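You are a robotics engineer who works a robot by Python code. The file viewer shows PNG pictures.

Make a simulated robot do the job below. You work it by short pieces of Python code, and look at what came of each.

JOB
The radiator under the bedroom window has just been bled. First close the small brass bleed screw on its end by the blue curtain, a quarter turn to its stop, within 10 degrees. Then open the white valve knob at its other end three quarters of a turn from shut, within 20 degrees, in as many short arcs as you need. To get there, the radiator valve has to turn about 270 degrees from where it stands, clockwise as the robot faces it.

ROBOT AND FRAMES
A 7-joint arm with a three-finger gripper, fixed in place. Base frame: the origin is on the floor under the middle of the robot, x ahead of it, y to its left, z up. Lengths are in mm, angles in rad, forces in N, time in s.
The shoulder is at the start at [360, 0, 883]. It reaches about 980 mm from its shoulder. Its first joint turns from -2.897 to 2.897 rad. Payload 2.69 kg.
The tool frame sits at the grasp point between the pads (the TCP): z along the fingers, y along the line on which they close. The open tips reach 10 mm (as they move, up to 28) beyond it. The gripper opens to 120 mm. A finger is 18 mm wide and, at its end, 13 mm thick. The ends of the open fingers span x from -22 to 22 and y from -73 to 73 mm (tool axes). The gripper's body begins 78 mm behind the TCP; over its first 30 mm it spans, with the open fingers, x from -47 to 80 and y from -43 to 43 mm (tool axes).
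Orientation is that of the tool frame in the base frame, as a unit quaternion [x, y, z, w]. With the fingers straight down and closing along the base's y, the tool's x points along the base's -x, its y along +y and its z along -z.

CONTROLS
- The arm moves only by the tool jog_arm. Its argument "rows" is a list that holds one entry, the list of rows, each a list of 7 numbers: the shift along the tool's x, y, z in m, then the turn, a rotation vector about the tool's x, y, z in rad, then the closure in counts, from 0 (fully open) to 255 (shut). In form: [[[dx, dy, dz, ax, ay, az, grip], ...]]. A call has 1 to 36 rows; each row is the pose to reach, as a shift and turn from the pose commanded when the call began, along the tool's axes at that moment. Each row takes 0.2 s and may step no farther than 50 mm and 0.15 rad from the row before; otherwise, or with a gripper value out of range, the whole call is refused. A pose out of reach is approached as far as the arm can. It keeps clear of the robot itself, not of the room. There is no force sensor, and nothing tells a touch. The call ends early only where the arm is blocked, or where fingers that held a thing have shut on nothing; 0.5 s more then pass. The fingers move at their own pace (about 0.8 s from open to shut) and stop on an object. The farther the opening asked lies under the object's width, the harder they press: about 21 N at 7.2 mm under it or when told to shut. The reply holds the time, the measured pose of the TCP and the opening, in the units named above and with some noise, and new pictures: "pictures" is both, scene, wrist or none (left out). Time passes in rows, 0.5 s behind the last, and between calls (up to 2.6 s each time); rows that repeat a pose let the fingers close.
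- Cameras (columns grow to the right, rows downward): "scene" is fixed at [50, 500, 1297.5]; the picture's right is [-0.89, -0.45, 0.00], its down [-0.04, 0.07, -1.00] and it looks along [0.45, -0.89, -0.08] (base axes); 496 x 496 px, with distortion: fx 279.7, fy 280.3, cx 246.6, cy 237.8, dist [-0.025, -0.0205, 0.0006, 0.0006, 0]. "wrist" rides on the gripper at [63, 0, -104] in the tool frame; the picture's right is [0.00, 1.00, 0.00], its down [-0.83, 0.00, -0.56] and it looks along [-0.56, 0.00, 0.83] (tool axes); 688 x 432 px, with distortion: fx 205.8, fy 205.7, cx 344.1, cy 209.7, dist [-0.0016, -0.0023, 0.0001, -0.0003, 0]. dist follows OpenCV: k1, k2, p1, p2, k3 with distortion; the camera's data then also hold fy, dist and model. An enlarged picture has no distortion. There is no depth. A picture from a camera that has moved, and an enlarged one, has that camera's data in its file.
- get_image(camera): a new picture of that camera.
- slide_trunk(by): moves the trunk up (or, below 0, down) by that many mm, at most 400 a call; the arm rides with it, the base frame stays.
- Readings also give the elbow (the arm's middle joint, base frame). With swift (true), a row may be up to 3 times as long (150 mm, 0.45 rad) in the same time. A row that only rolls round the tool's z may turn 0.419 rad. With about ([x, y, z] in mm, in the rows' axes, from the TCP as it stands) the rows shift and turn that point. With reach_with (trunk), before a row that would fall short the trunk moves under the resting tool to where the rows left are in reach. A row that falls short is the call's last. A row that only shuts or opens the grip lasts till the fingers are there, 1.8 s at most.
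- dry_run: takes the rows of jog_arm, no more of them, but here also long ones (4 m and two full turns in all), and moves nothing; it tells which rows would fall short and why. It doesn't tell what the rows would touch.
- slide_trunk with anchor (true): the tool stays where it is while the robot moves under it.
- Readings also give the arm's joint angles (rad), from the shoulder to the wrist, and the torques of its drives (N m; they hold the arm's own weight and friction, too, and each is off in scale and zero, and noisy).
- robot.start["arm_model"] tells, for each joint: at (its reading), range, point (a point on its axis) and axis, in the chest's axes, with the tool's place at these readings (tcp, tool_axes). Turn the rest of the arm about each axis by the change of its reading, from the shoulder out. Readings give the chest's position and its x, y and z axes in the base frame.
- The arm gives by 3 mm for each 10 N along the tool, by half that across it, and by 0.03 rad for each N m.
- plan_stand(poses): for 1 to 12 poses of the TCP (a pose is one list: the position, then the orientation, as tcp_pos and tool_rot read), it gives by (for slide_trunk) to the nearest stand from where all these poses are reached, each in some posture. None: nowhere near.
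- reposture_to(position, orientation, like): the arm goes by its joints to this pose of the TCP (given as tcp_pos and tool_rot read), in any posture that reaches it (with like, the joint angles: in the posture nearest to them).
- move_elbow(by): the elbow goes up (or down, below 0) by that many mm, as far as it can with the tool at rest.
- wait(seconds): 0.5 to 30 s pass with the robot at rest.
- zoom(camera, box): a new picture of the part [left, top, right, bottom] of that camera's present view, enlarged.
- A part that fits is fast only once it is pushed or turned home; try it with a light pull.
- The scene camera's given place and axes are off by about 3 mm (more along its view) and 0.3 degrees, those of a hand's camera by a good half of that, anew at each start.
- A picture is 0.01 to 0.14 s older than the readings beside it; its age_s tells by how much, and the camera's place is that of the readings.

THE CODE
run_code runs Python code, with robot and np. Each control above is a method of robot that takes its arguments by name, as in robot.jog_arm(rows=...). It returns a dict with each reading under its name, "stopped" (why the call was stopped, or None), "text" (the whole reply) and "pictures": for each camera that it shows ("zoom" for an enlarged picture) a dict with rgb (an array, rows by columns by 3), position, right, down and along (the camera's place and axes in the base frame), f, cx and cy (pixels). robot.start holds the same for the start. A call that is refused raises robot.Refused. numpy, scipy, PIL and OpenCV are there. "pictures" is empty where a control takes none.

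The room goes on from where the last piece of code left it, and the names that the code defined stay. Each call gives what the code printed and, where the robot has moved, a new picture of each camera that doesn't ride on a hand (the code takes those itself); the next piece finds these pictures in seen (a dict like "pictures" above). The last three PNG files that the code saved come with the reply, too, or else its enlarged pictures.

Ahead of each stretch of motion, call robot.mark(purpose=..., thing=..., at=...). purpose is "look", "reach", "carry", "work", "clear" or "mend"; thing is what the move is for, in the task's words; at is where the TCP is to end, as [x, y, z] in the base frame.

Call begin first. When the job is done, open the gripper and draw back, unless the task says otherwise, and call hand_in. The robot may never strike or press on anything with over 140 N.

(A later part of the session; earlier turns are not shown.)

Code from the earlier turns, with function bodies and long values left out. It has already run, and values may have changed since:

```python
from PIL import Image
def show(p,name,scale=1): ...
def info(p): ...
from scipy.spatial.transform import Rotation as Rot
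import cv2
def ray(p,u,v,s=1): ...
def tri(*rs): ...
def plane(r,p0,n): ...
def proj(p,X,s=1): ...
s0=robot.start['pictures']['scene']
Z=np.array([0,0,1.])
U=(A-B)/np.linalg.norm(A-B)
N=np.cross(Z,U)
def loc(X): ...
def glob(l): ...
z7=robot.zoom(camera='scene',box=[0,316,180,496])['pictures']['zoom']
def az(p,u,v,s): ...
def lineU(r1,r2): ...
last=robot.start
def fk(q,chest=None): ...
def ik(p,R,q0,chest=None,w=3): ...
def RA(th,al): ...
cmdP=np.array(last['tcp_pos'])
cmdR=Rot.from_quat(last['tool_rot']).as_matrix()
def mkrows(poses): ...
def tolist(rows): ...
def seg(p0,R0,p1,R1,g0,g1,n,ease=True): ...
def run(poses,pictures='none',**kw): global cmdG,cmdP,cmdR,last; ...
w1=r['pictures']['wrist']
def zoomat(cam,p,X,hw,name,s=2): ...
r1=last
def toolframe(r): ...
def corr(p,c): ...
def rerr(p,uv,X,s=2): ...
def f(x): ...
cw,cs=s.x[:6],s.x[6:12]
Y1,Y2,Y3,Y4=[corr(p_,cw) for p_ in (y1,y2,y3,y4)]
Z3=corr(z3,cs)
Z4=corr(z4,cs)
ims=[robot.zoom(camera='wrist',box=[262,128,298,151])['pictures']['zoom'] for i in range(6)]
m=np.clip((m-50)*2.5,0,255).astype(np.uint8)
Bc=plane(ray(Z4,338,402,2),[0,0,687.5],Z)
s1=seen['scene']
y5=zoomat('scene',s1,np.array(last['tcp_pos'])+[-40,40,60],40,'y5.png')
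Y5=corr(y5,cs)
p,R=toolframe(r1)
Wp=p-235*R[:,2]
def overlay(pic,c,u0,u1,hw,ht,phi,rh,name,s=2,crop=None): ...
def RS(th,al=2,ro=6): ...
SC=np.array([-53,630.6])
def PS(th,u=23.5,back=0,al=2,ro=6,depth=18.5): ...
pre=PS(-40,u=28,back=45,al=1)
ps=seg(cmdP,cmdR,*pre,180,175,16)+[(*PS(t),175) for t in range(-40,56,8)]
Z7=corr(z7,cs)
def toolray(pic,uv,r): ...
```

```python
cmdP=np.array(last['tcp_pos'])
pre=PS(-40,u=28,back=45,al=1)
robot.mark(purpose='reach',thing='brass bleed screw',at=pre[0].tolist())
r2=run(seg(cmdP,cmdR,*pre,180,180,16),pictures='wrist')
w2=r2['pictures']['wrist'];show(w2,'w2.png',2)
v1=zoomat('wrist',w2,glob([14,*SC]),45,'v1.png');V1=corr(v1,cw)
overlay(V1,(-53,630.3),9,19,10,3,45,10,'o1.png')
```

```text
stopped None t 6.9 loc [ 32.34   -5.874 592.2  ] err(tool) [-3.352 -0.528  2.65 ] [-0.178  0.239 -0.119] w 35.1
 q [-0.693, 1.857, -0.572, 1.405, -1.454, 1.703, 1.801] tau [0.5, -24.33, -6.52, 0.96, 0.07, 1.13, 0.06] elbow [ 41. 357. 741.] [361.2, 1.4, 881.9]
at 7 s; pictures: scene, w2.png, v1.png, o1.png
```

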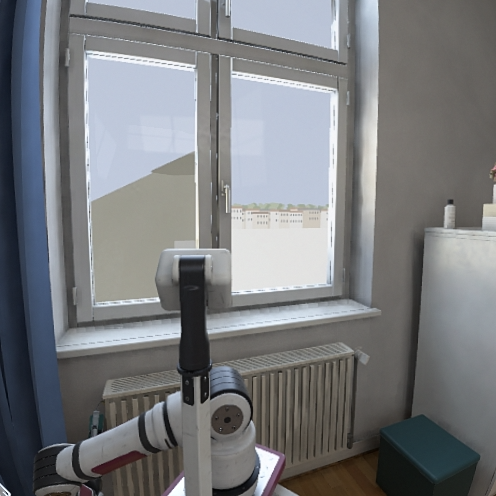

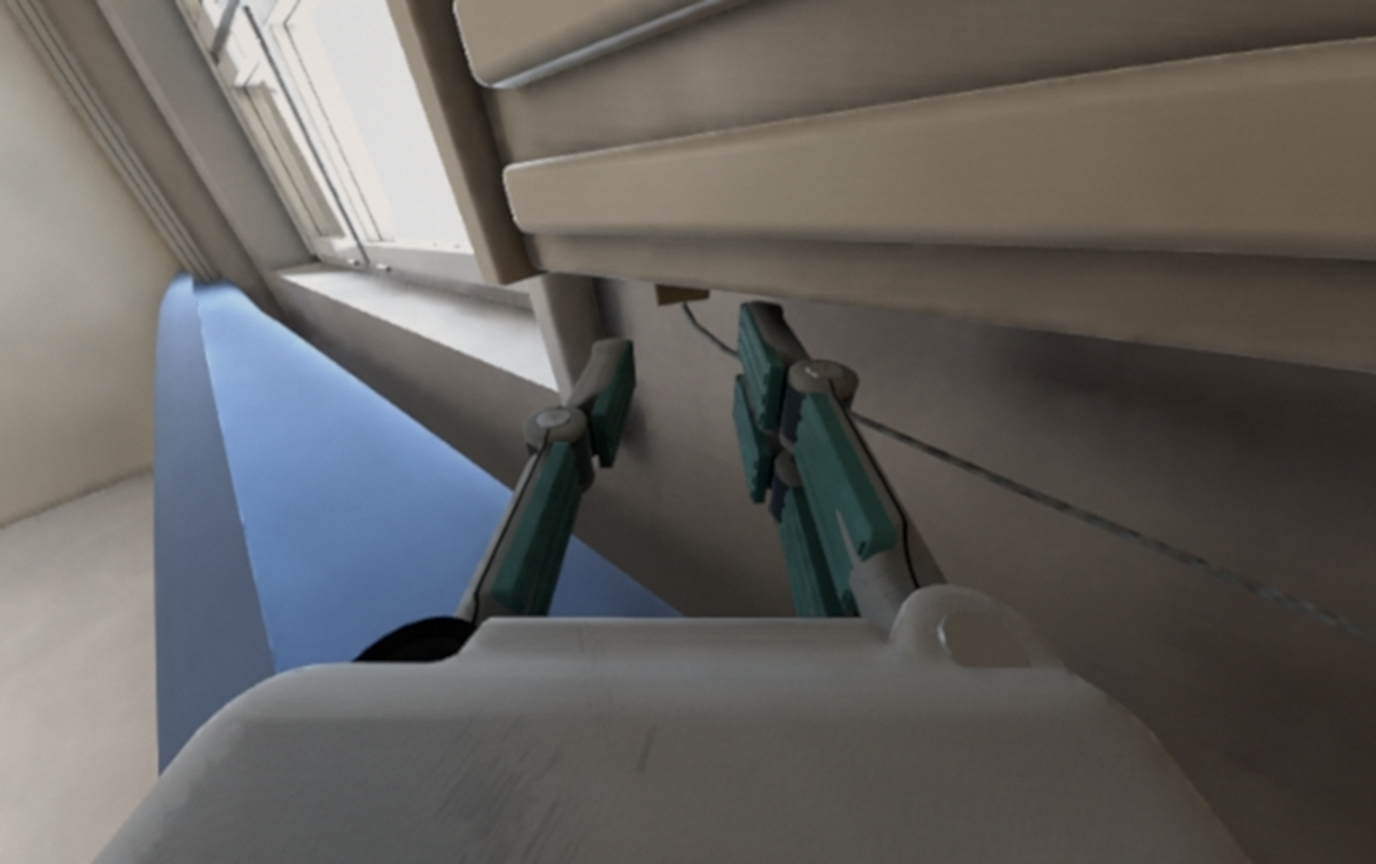

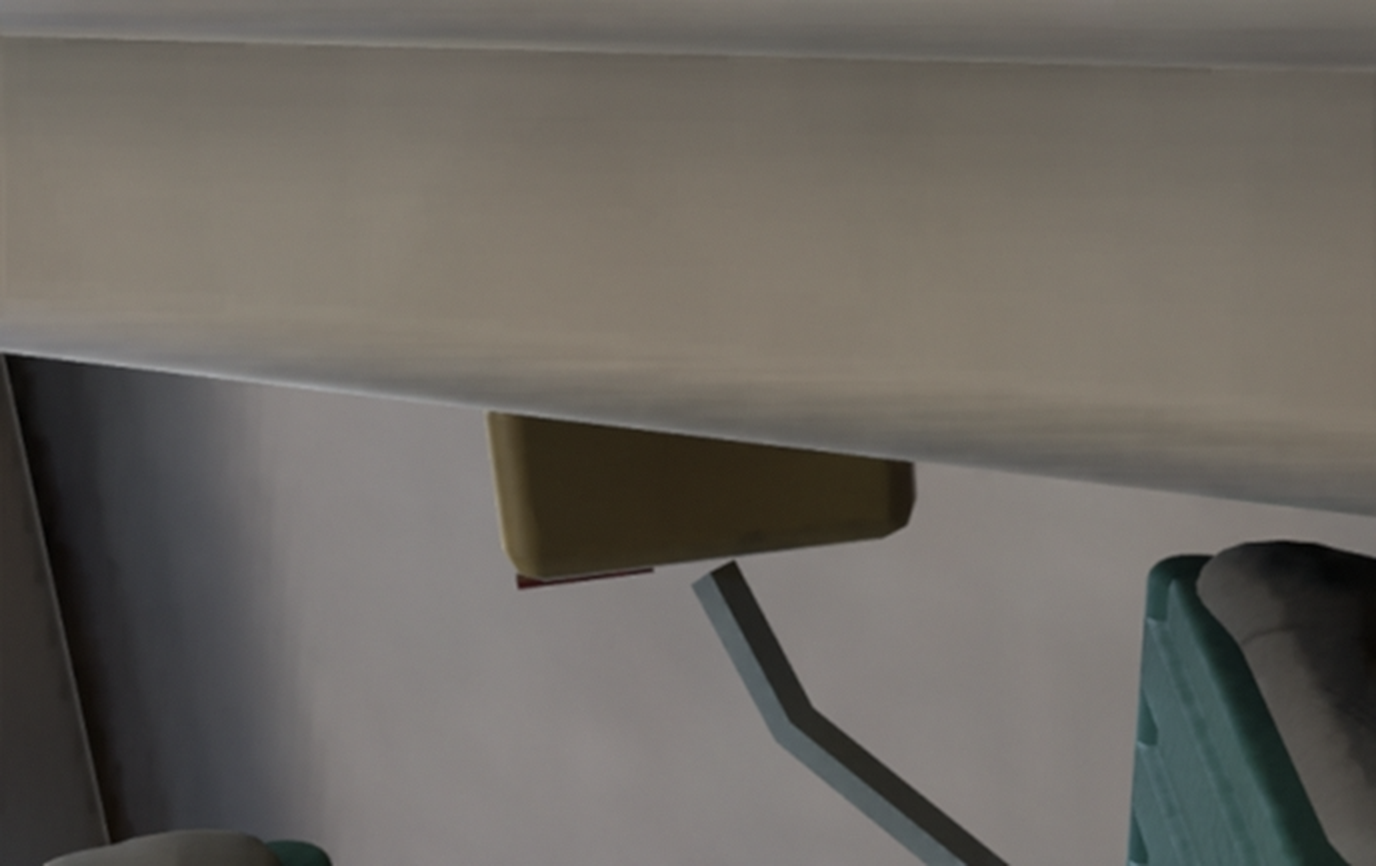

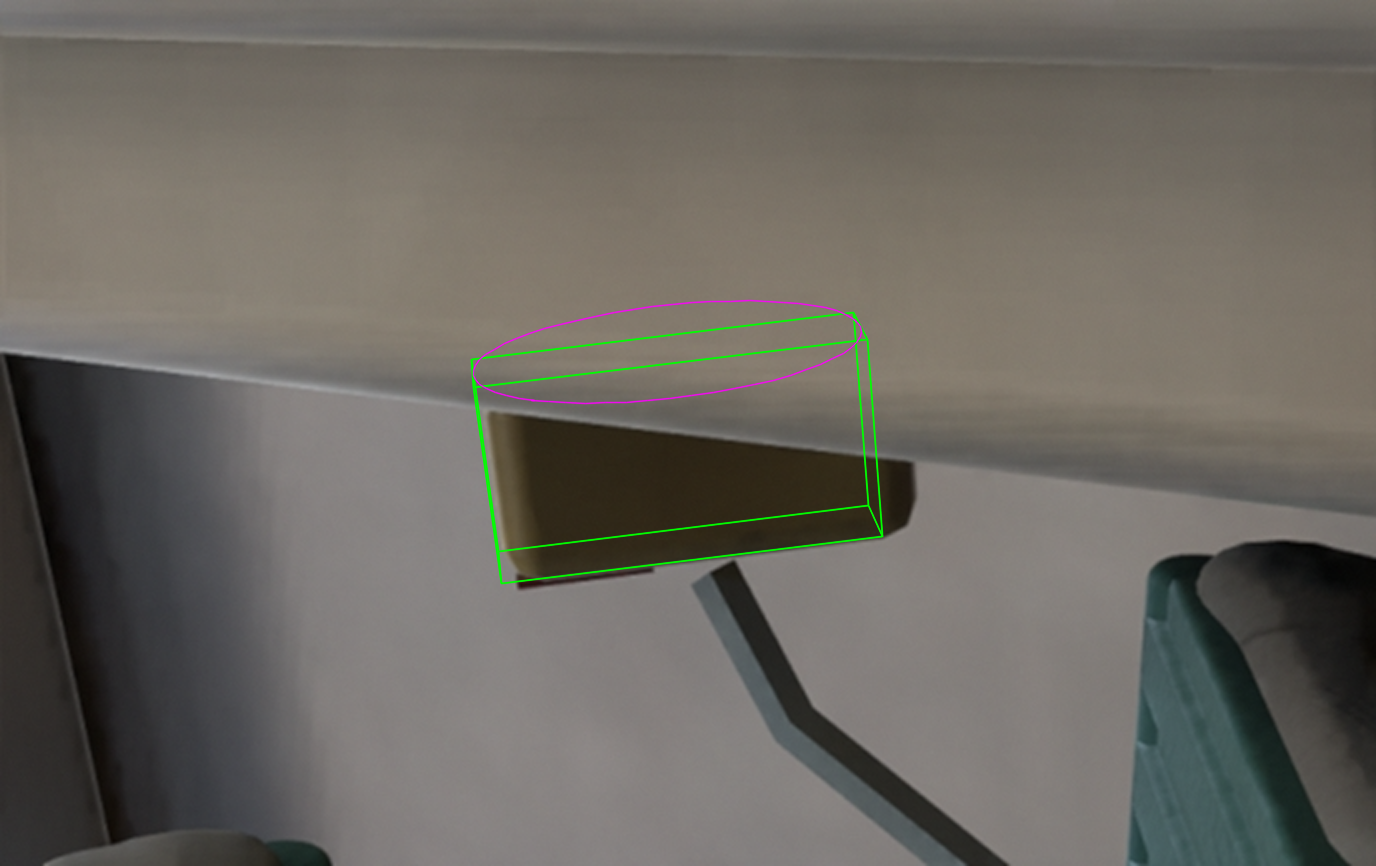

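```python
print([loc(plane(ray(V1,700,435,2),glob([0,nn,0]),N)).round(1) for nn in (-10,-14,-18)])
print('red',[ (loc(x),e) for x,e in [tri(ray(V1,518,585,2),ray(Y2,822,727,2))]],'bend',[ (loc(x),e) for x,e in [tri(ray(V1,795,723,2),ray(Y1,890,622,2))]])
SC=np.array([-53.8,629.8])
cmdP=np.array(last['tcp_pos'])
g=PS(-41,u=23.8)
robot.mark(purpose='reach',thing='brass bleed screw',at=g[0].tolist())
r3=run(seg(cmdP,cmdR,*g,180,186,5),pictures='wrist')
w3=r3['pictures']['wrist']
v2=robot.zoom(camera='wrist',box=[284,130,404,206])['pictures']['zoom'];V2=corr(v2,cw)
def bright(p,name,g=0.65,s=2):
    q=dict(p);q['rgb']=(255*(p['rgb']/255.)**g).astype(np.uint8);show(q,name,s);return q
V2=bright(V2,'v2.png')
overlay(V2,SC,9,19,10.5,3,45,10.5,'o1.png')
p,R=toolframe(r3);print('blade end in tool',R.T@(glob([19,*SC])-p))
```

```text
[array([ -1.7, -10. , 589.8]), array([ -0.3, -14. , 593.4]), array([  1.1, -18. , 597. ])]
red [(array([ 20.126, -46.736, 637.029]), [0.05, 0.05])] bend [(array([ 28.493, -53.991, 624.887]), [0.11, 0.11])]
stopped None t 8.3 loc [ 23.148 -39.571 615.3  ] err(tool) [ 1.519  1.458 -1.716] [ 0.156 -0.301 -0.221] w 32.4
 q [-0.646, 1.836, -0.63, 1.419, -1.478, 1.67, 1.819] tau [0.67, -24.11, -6.86, 0.52, 0.17, 1.16, 0.02] elbow [ 42. 338. 752.] [361.2, 1.4, 881.8]
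blade end in tool [ 3.366 -1.891 20.372]
at 8 s; pictures: scene, v2.png, o1.png
```

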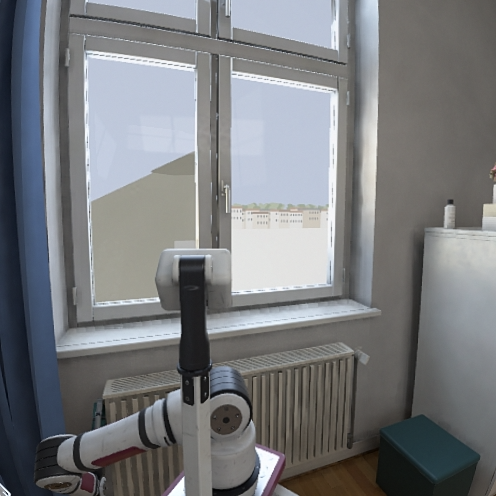

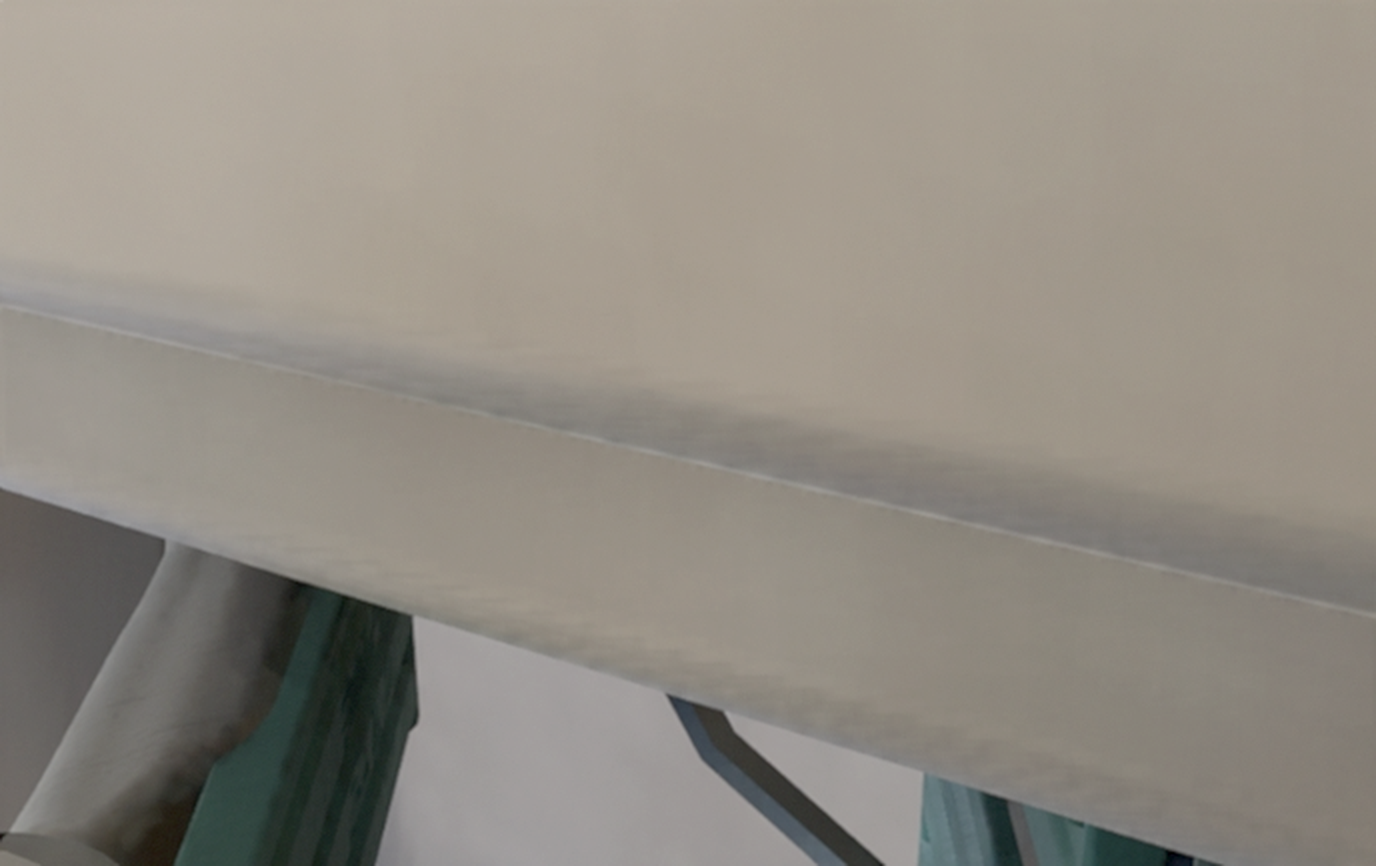

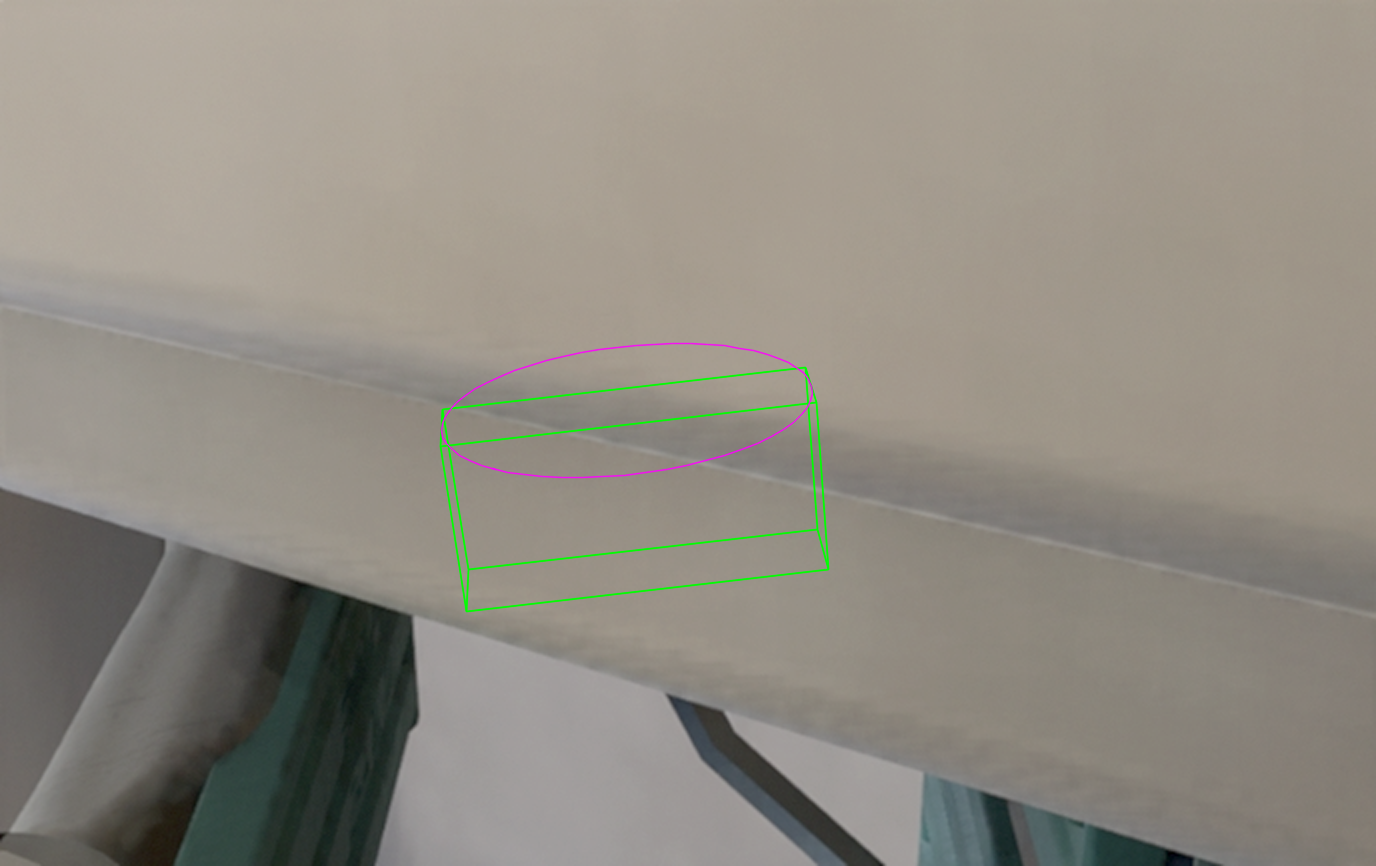

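```python
cmdP=np.array(last['tcp_pos'])
g=PS(-41,u=23,depth=19)
robot.mark(purpose='reach',thing='brass bleed screw',at=g[0].tolist())
r4=run([(*g,200),(*g,226),(*g,226)],pictures='wrist')
p,R=toolframe(r4);print('blade end in tool',R.T@(glob([19,*SC])-p))
bright(r4['pictures']['wrist'],'w4.png');
```

```text
stopped None t 9.2 loc [ 22.85  -36.037 617.3  ] err(tool) [ 0.667 -2.302 -2.588] [0.296 0.17  0.115] w 22.7
 q [-0.649, 1.833, -0.628, 1.421, -1.473, 1.674, 1.822] tau [0.11, -25.44, -7.37, -0.19, -0.35, 1.11, 0.04] elbow [ 41. 339. 752.] [361.2, 1.3, 881.9]
blade end in tool [ 3.248  1.99  21.727]
at 9 s; pictures: scene, w4.png
```

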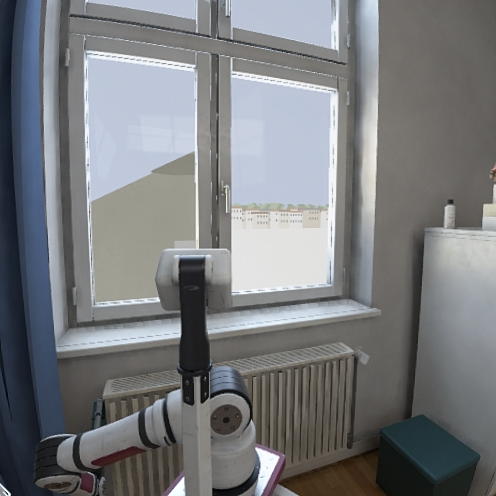

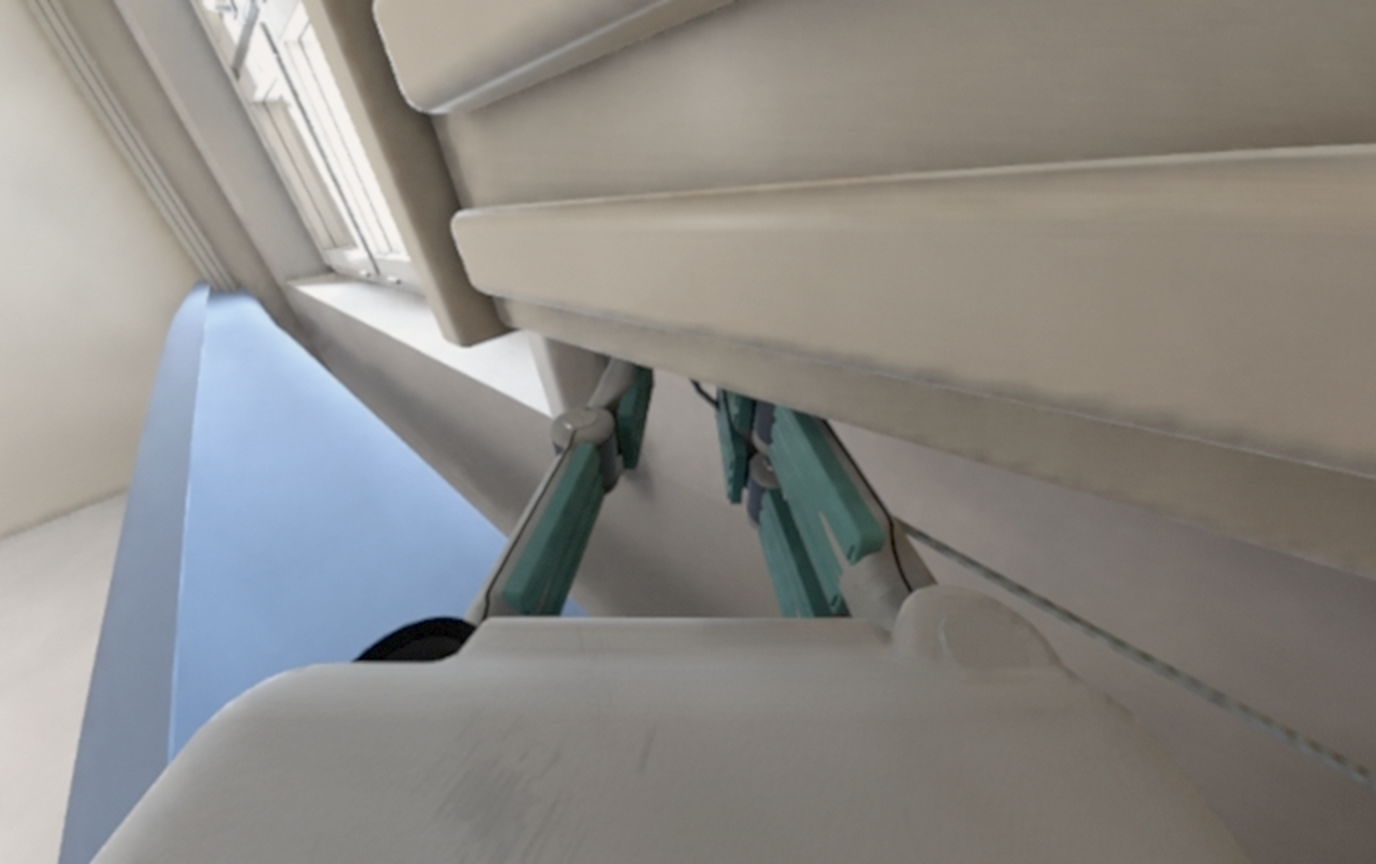

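```python
def jac(q):
    p,R,_=fk(q);J=np.zeros((6,7))
    for i in range(7):
        d=np.zeros(7);d[i]=1e-5;a,b,_=fk(q+d);J[:3,i]=(a-p)/1e-5/1000;J[3:,i]=Rot.from_matrix(b@R.T).as_rotvec()/1e-5
    return J
J=jac(np.array(r4['joint angles']));dt=np.array(r4['joint torques'])-r3['joint torques']
F=np.linalg.lstsq(J[:3].T,dt,rcond=None)[0];print('arm pushes',F@U,F@N,F[2],J[:3].T@F-dt)
zz=robot.zoom(camera='wrist',box=[250,135,450,270]);print(zz['text']);v3=zz['pictures']['zoom'];V3=bright(corr(v3,cw),'v3.png')
def drawpads(pic,r,name,w=None):
    p,R=toolframe(r);w=r['gripper_width'] if w is None else w
    im=np.array(Image.open(name))
    for x0,sg in((0,-1),(13,1),(-13,1)):
        P=np.array([proj(pic,p+R@[x0+a,sg*w/2,b],2) for a,b in((-8.8,25),(8.8,25),(8.8,-27),(-8.8,-27))]);cv2.polylines(im,[P.round().astype(np.int32)],True,(255,0,0),1,cv2.LINE_AA)
    cv2.circle(im,tuple(proj(pic,glob([28.5,-54,624.9]),2).round().astype(int).tolist()),5,(255,255,0),1)
    Image.fromarray(im).save(name)
overlay(V3,SC,9,19,10.5,3,45,10.5,'o1.png');drawpads(V3,r4,'o1.png')
```

```text
arm pushes 2.392286315877112 -1.3109374651044394 0.9307940997773207 [-0.057  0.284 -0.259 -0.037 -0.054  0.095 -0.02 ]
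3.20 times; it has an f, cx and cy of its own
at 9 s; pictures: v3.png, o1.png
```

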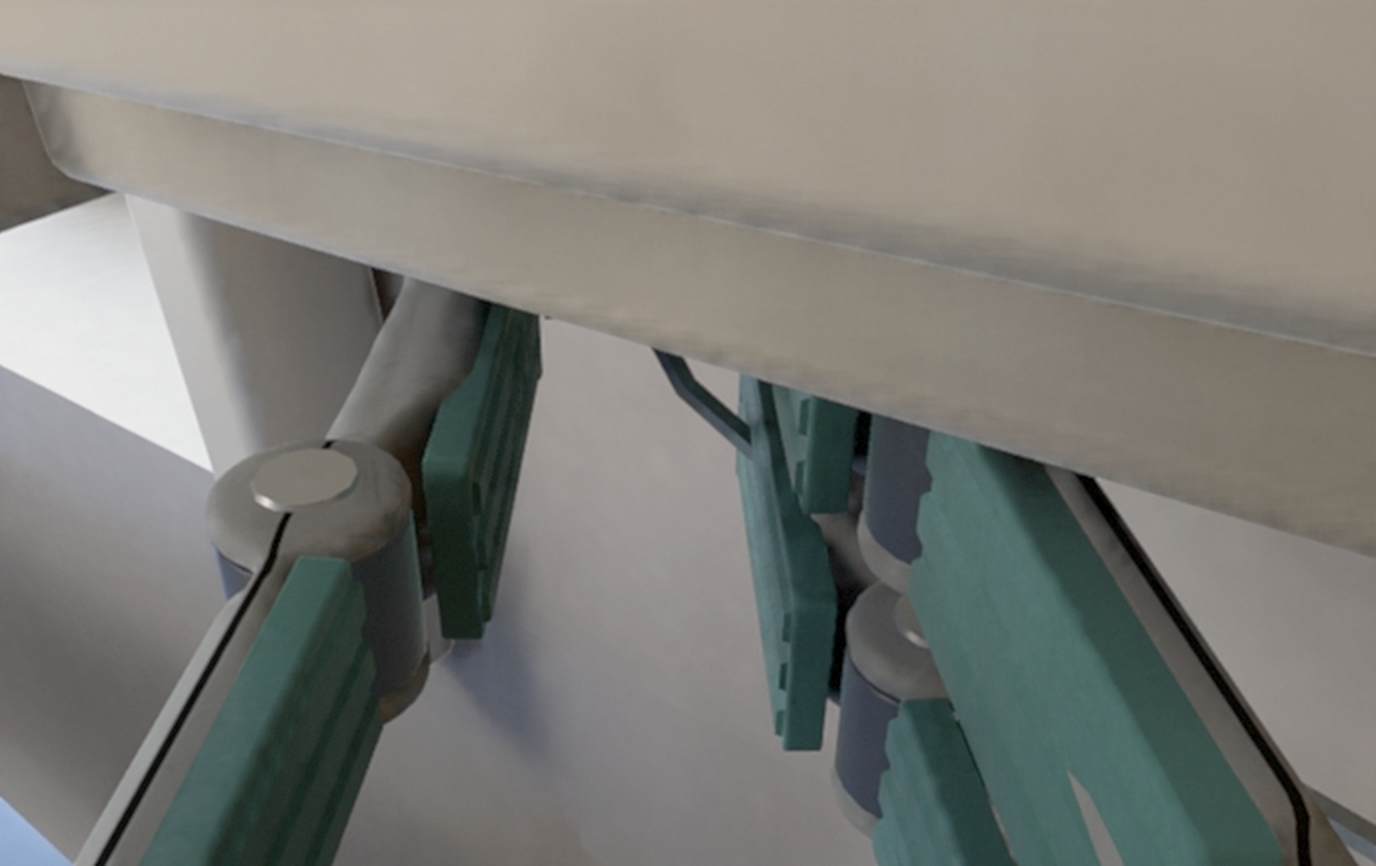

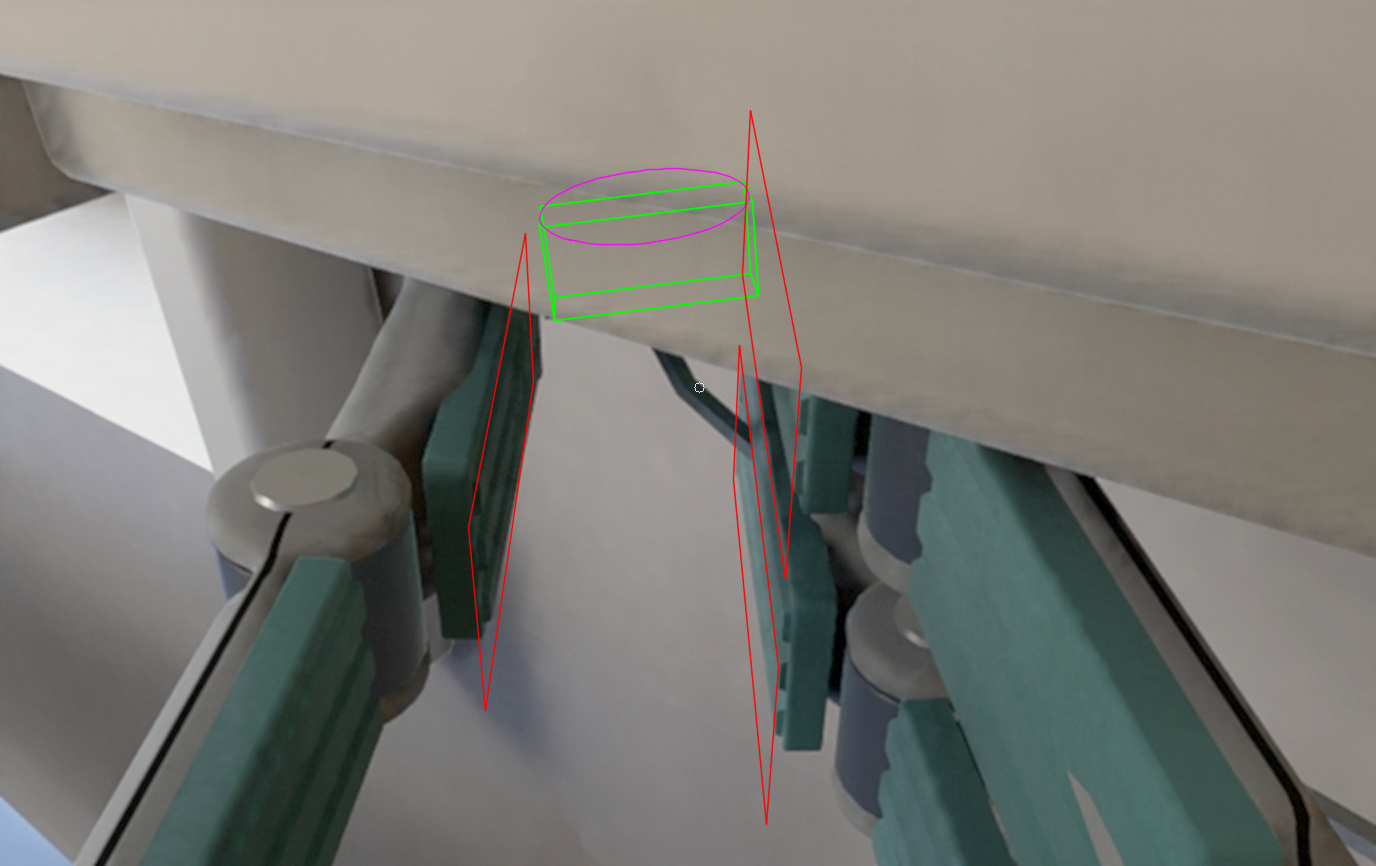

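```python
AXP=cmdP+cmdR@[0,0.4,19.6]
def arc(deg,n,g,center,axis,ease=True):
    out=[]
    for i in range(1,n+1):
        t=i/n;s=(0.5*t+0.5*t*t*(3-2*t)) if ease else t
        Q=Rot.from_rotvec(axis*np.radians(deg)*s).as_matrix();out.append((center+Q@(cmdP-center),Q@cmdR,g))
    return out
ps=arc(35,7,226,AXP,U)
print(loc(ps[-1][0]),-ps[-1][1][:,2]@Z)
robot.mark(purpose='work',thing='brass bleed screw',at=ps[-1][0].tolist())
r5=run(ps,pictures='wrist')
bright(r5['pictures']['wrist'],'w5.png')
v4=robot.zoom(camera='wrist',box=[299,140,389,197])['pictures']['zoom'];V4=bright(corr(v4,cw),'v4.png')
overlay(V4,SC,9,19,10.5,3,80,10.5,'o1.png')
```

```text
[ 23.663 -34.991 628.242] -0.10446478735209533
stopped None t 11.0 loc [ 22.338 -32.009 628.9  ] err(tool) [ 1.316 -1.11  -2.849] [-0.313 -0.273 -0.319] w 22.7
 q [-0.721, 1.412, -0.517, 1.901, -1.761, 1.189, 1.894] tau [0.91, -24.37, -6.47, -0.35, 0.02, 1.06, 0.24] elbow [ 69. 370. 914.] [361.1, 1.5, 882.0]
at 11 s; pictures: scene, w5.png, v4.png, o1.png
```

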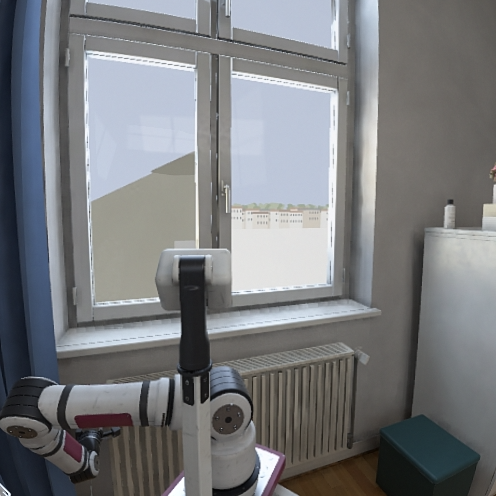

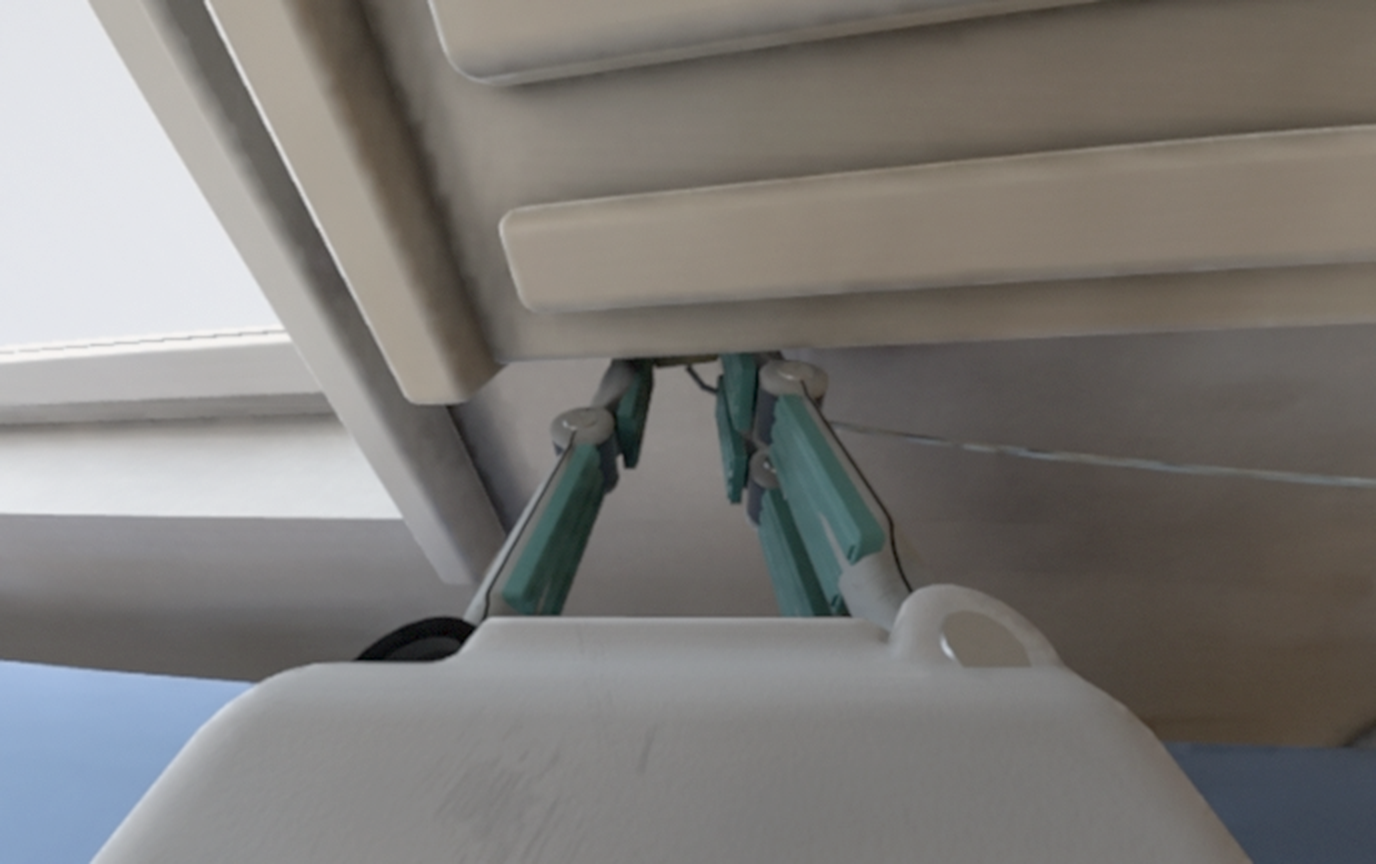

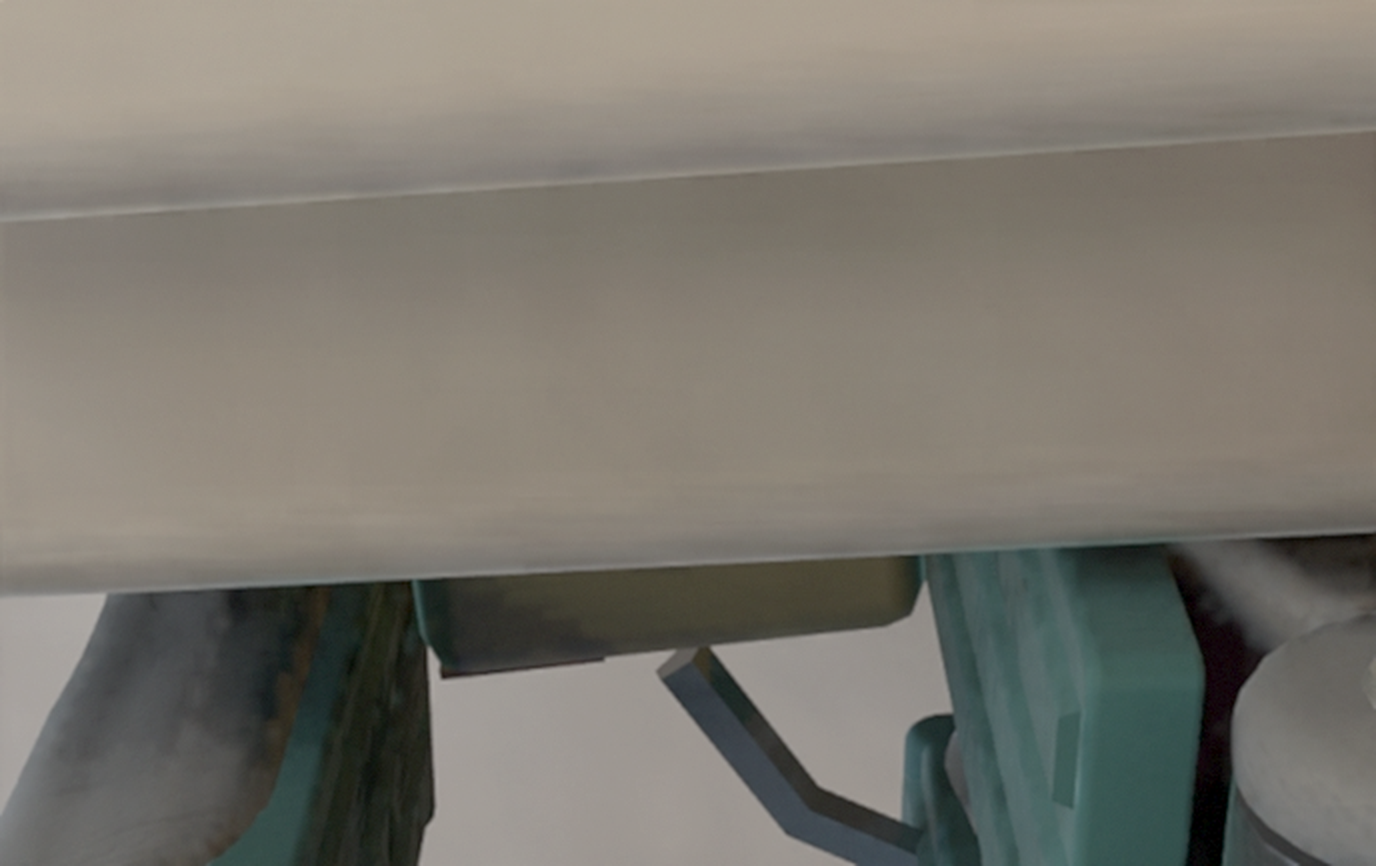

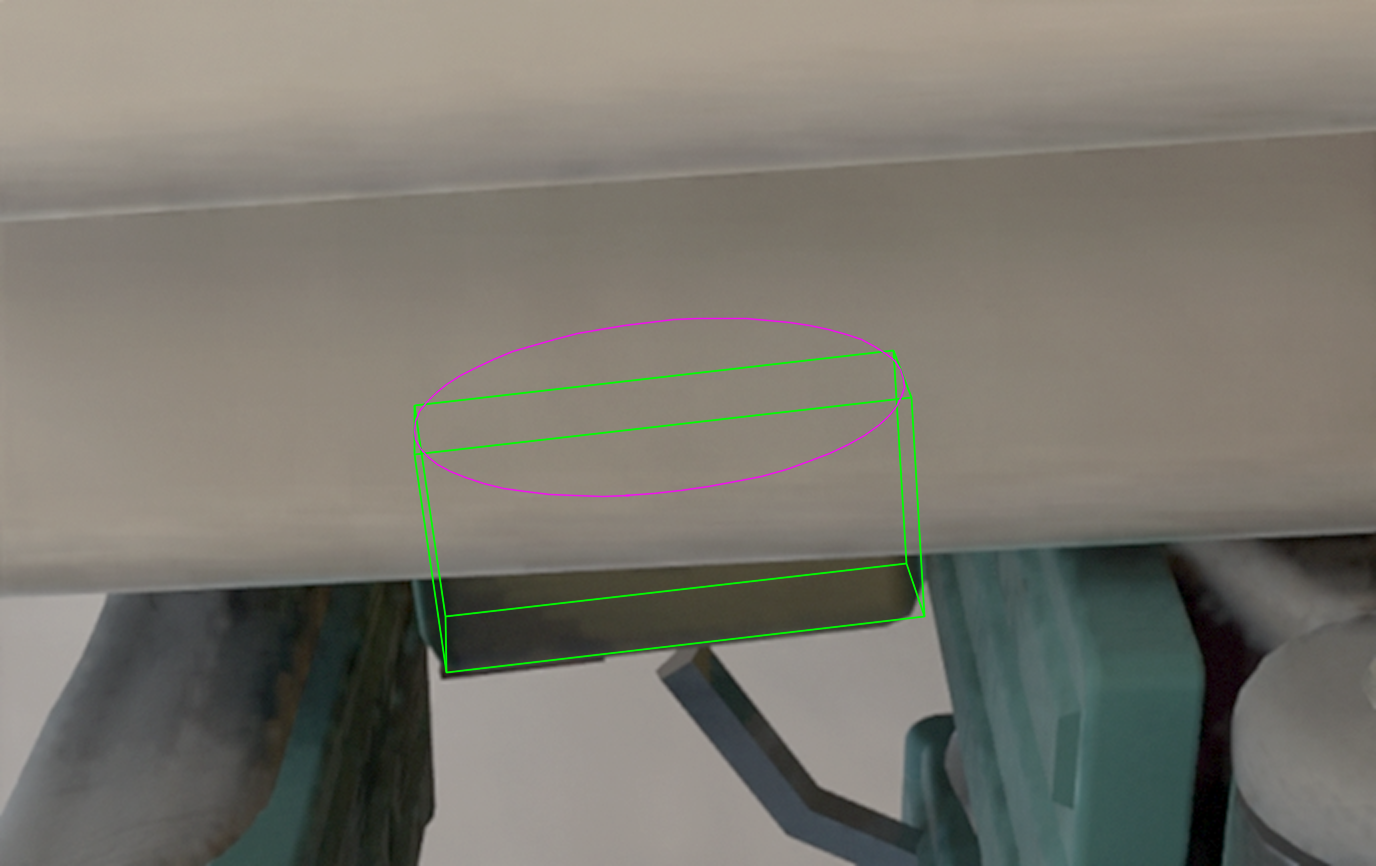

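```python
ps=arc(59,11,226,AXP,U)
robot.mark(purpose='work',thing='brass bleed screw',at=ps[-1][0].tolist())
r6=run(ps,pictures='wrist')
bright(r6['pictures']['wrist'],'w5.png')
v5=robot.zoom(camera='wrist',box=[299,150,389,207])['pictures']['zoom'];V5=bright(corr(v5,cw),'v4.png')
overlay(V5,SC,9,19,10.5,3,135,10.5,'o1.png')
```

```text
stopped None t 13.6 loc [ 22.732 -41.553 645.6  ] err(tool) [ 1.087  1.19  -0.721] [ 0.747  0.07  -0.197] w 22.7
 q [-0.468, 0.838, -0.515, 1.979, -1.414, 0.178, 0.888] tau [-0.66, -23.08, -2.49, -4.11, 0.13, -0.27, 0.07] elbow [ -29.  294. 1118.] [360.7, 0.0, 880.4]
at 14 s; pictures: scene, w5.png, v4.png, o1.png
```

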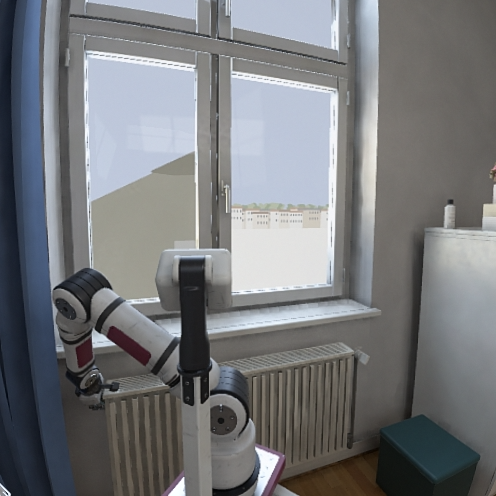

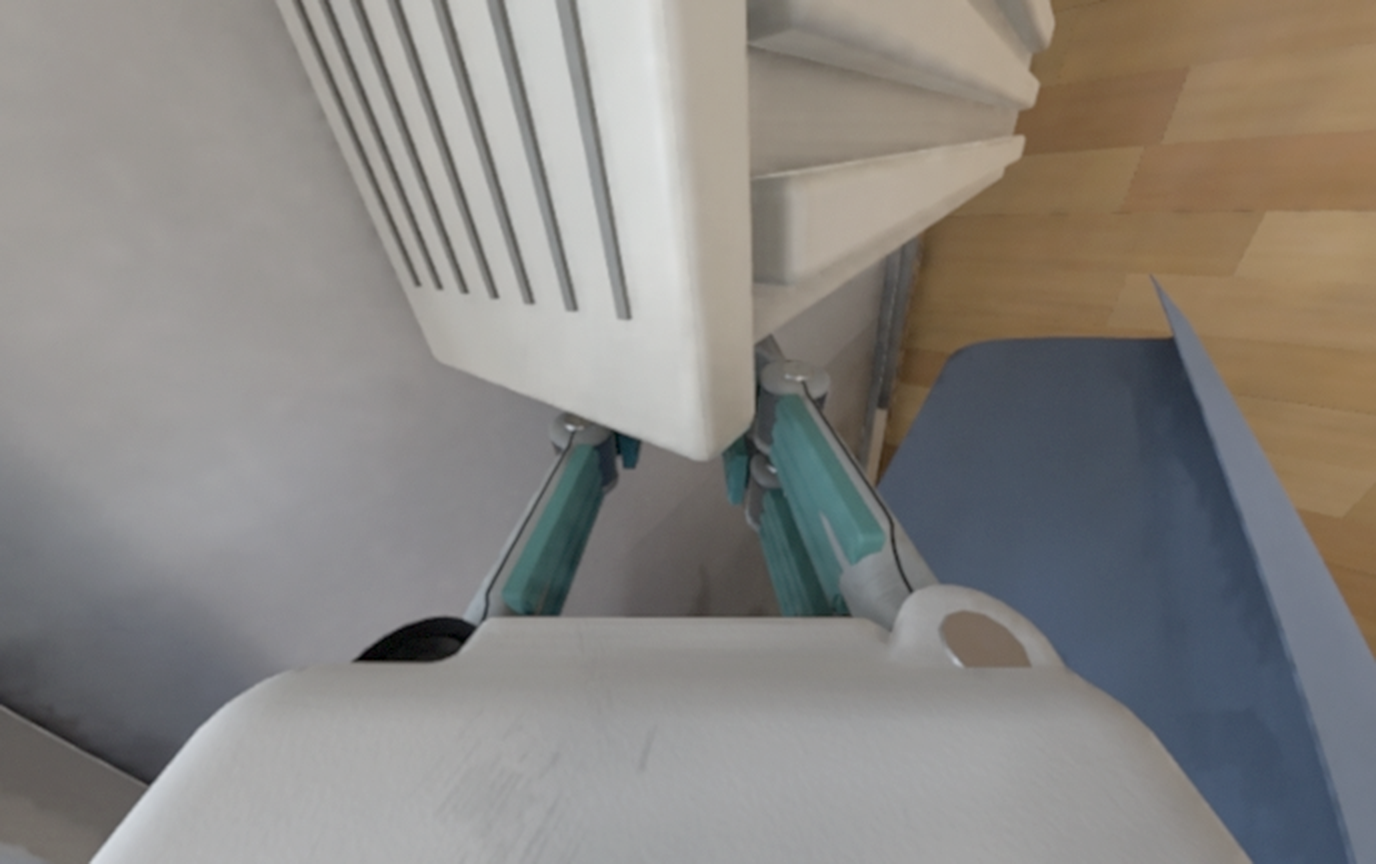

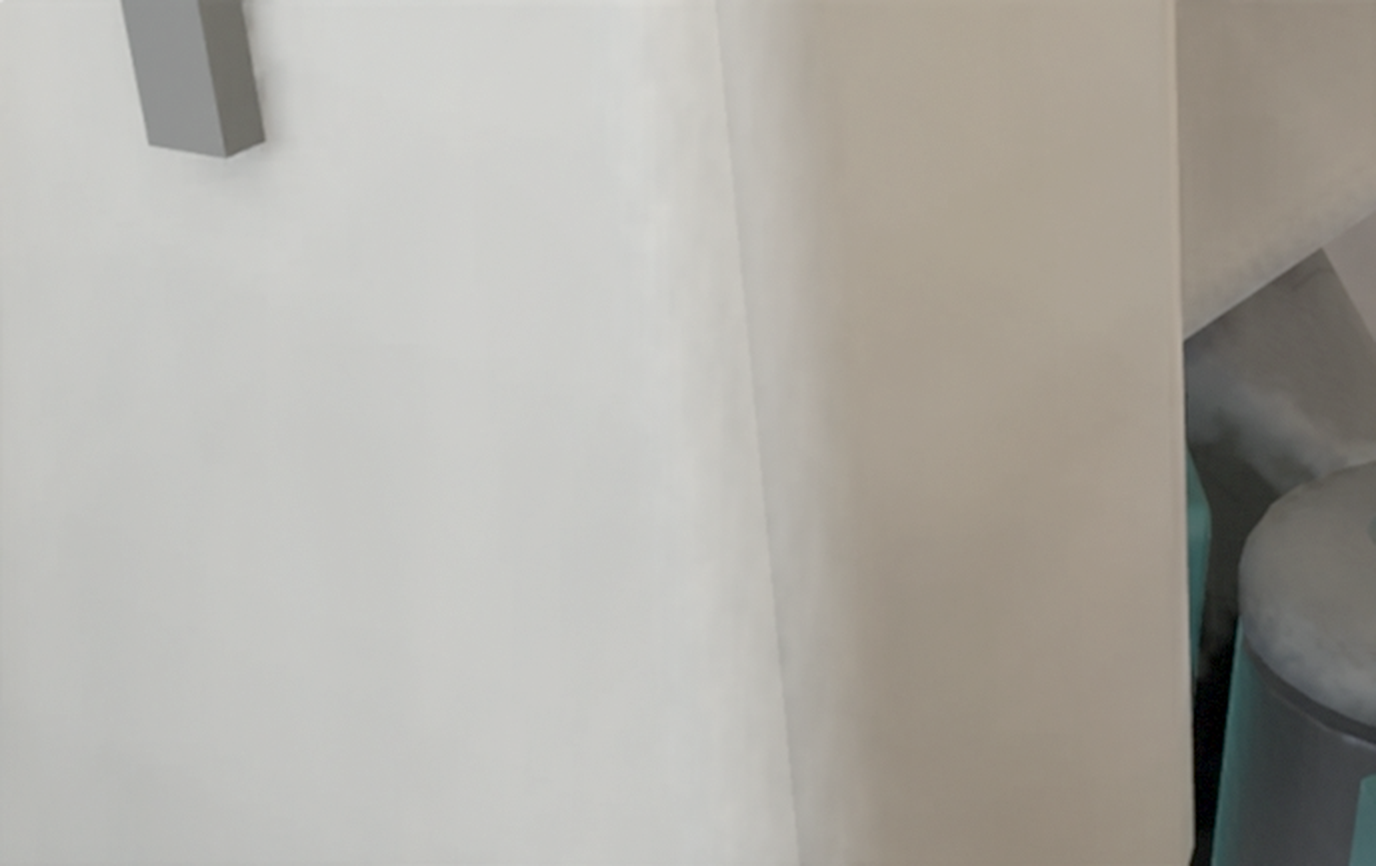

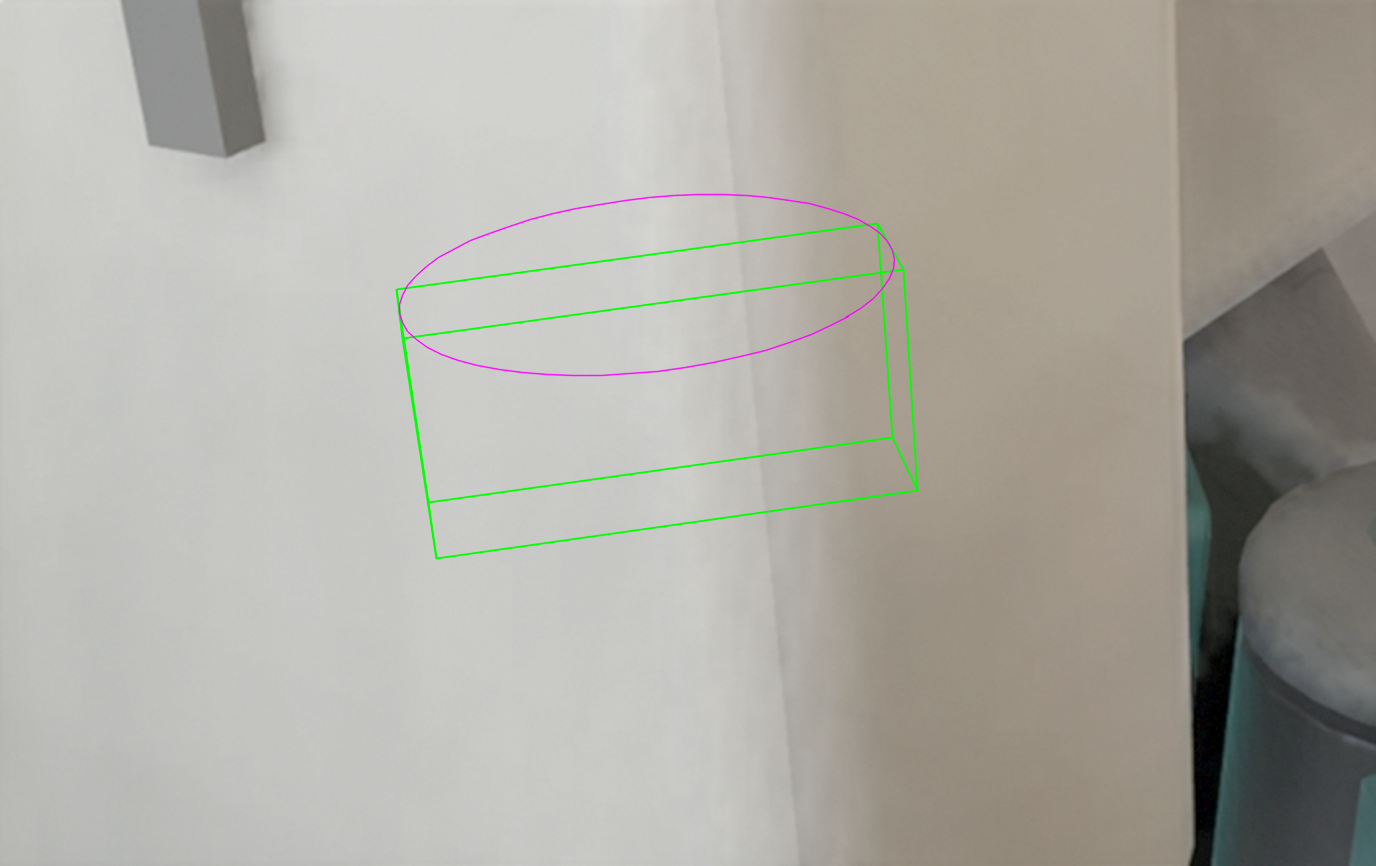

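```python
z10=robot.zoom(camera='scene',box=[64,365,144,445])['pictures']['zoom'];bright(z10,'z10.png',.8)
def RV(a,pitch=0):
    a=np.radians(a);x=np.cos(a)*Z-np.sin(a)*U;z=-N
    return Rot.from_rotvec(U*np.radians(pitch)).as_matrix()@np.c_[x,np.cross(z,x),z]
VP=glob([-1065,22,650])
for a in (30,-150):
  for q0 in ([1.5,.9,0,1.3,1.3,1,0],[1.5,.9,0,1.3,-1.3,-1,0],[2,1.2,.6,1.3,-1.3,-1,0],[1.2,1.2,-.6,1.3,-1.3,-1,0]):
    q,e=ik(VP,RV(a+135),np.array(q0,float),w=.3);P=fk(q)[2];print(a,q,round(e,2),'elbow',loc(P[3]).round())
for nm,uv in dict(stool1=(1140,1283),stool2=(1268,1243),stool3=(1440,1365),stool4=(1305,1450)).items(): print(nm,loc(plane(ray(s0,*uv,3),[0,0,280],Z)))
print('stool foot',loc(plane(ray(s0,1130,1445,3),[0,0,0],Z)),'cabinet',[loc(plane(ray(s0,1275,685,3),glob([0,nn,0]),N)) for nn in(-130,-100)])
```

```text
30 [ 2.183  1.775  0.311  0.208  1.346  1.269 -2.248] 37.63 elbow [-693.  332.  767.]
30 [ 2.102  1.783 -0.503  0.208 -0.97  -1.357  0.911] 37.65 elbow [-693.  332.  767.]
30 [ 2.185  1.776  0.339  0.208 -1.825 -1.266  0.894] 37.64 elbow [-693.  332.  767.]
30 [ 2.131  1.772 -0.195  0.208 -1.28  -1.325  0.895] 37.65 elbow [-693.  332.  767.]
-150 [ 2.13   1.773 -0.212  0.209  1.879  1.327  0.896] 37.68 elbow [-693.  332.  767.]
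-150 [ 2.158  1.771  0.066  0.208 -1.545 -1.296 -2.251] 37.7 elbow [-693.  332.  767.]
-150 [ 2.214  1.791  0.658  0.208 -2.153 -1.233 -2.232] 37.7 elbow [-693.  332.  767.]
-150 [ 2.157  1.771  0.06   0.208 -1.539 -1.297 -2.251] 37.7 elbow [-693.  332.  767.]
stool1 [-1183.808    11.836   280.   ]
stool2 [-1458.812    17.977   280.   ]
stool3 [-1459.716   325.661   280.   ]
stool4 [-1160.23    340.748   280.   ]
stool foot [-1170.545    37.128     0.   ] cabinet [array([-1563.338,  -130.   ,  1226.888]), array([-1526.396,  -100.   ,  1228.79 ])]
at 14 s; pictures: z10.png
```

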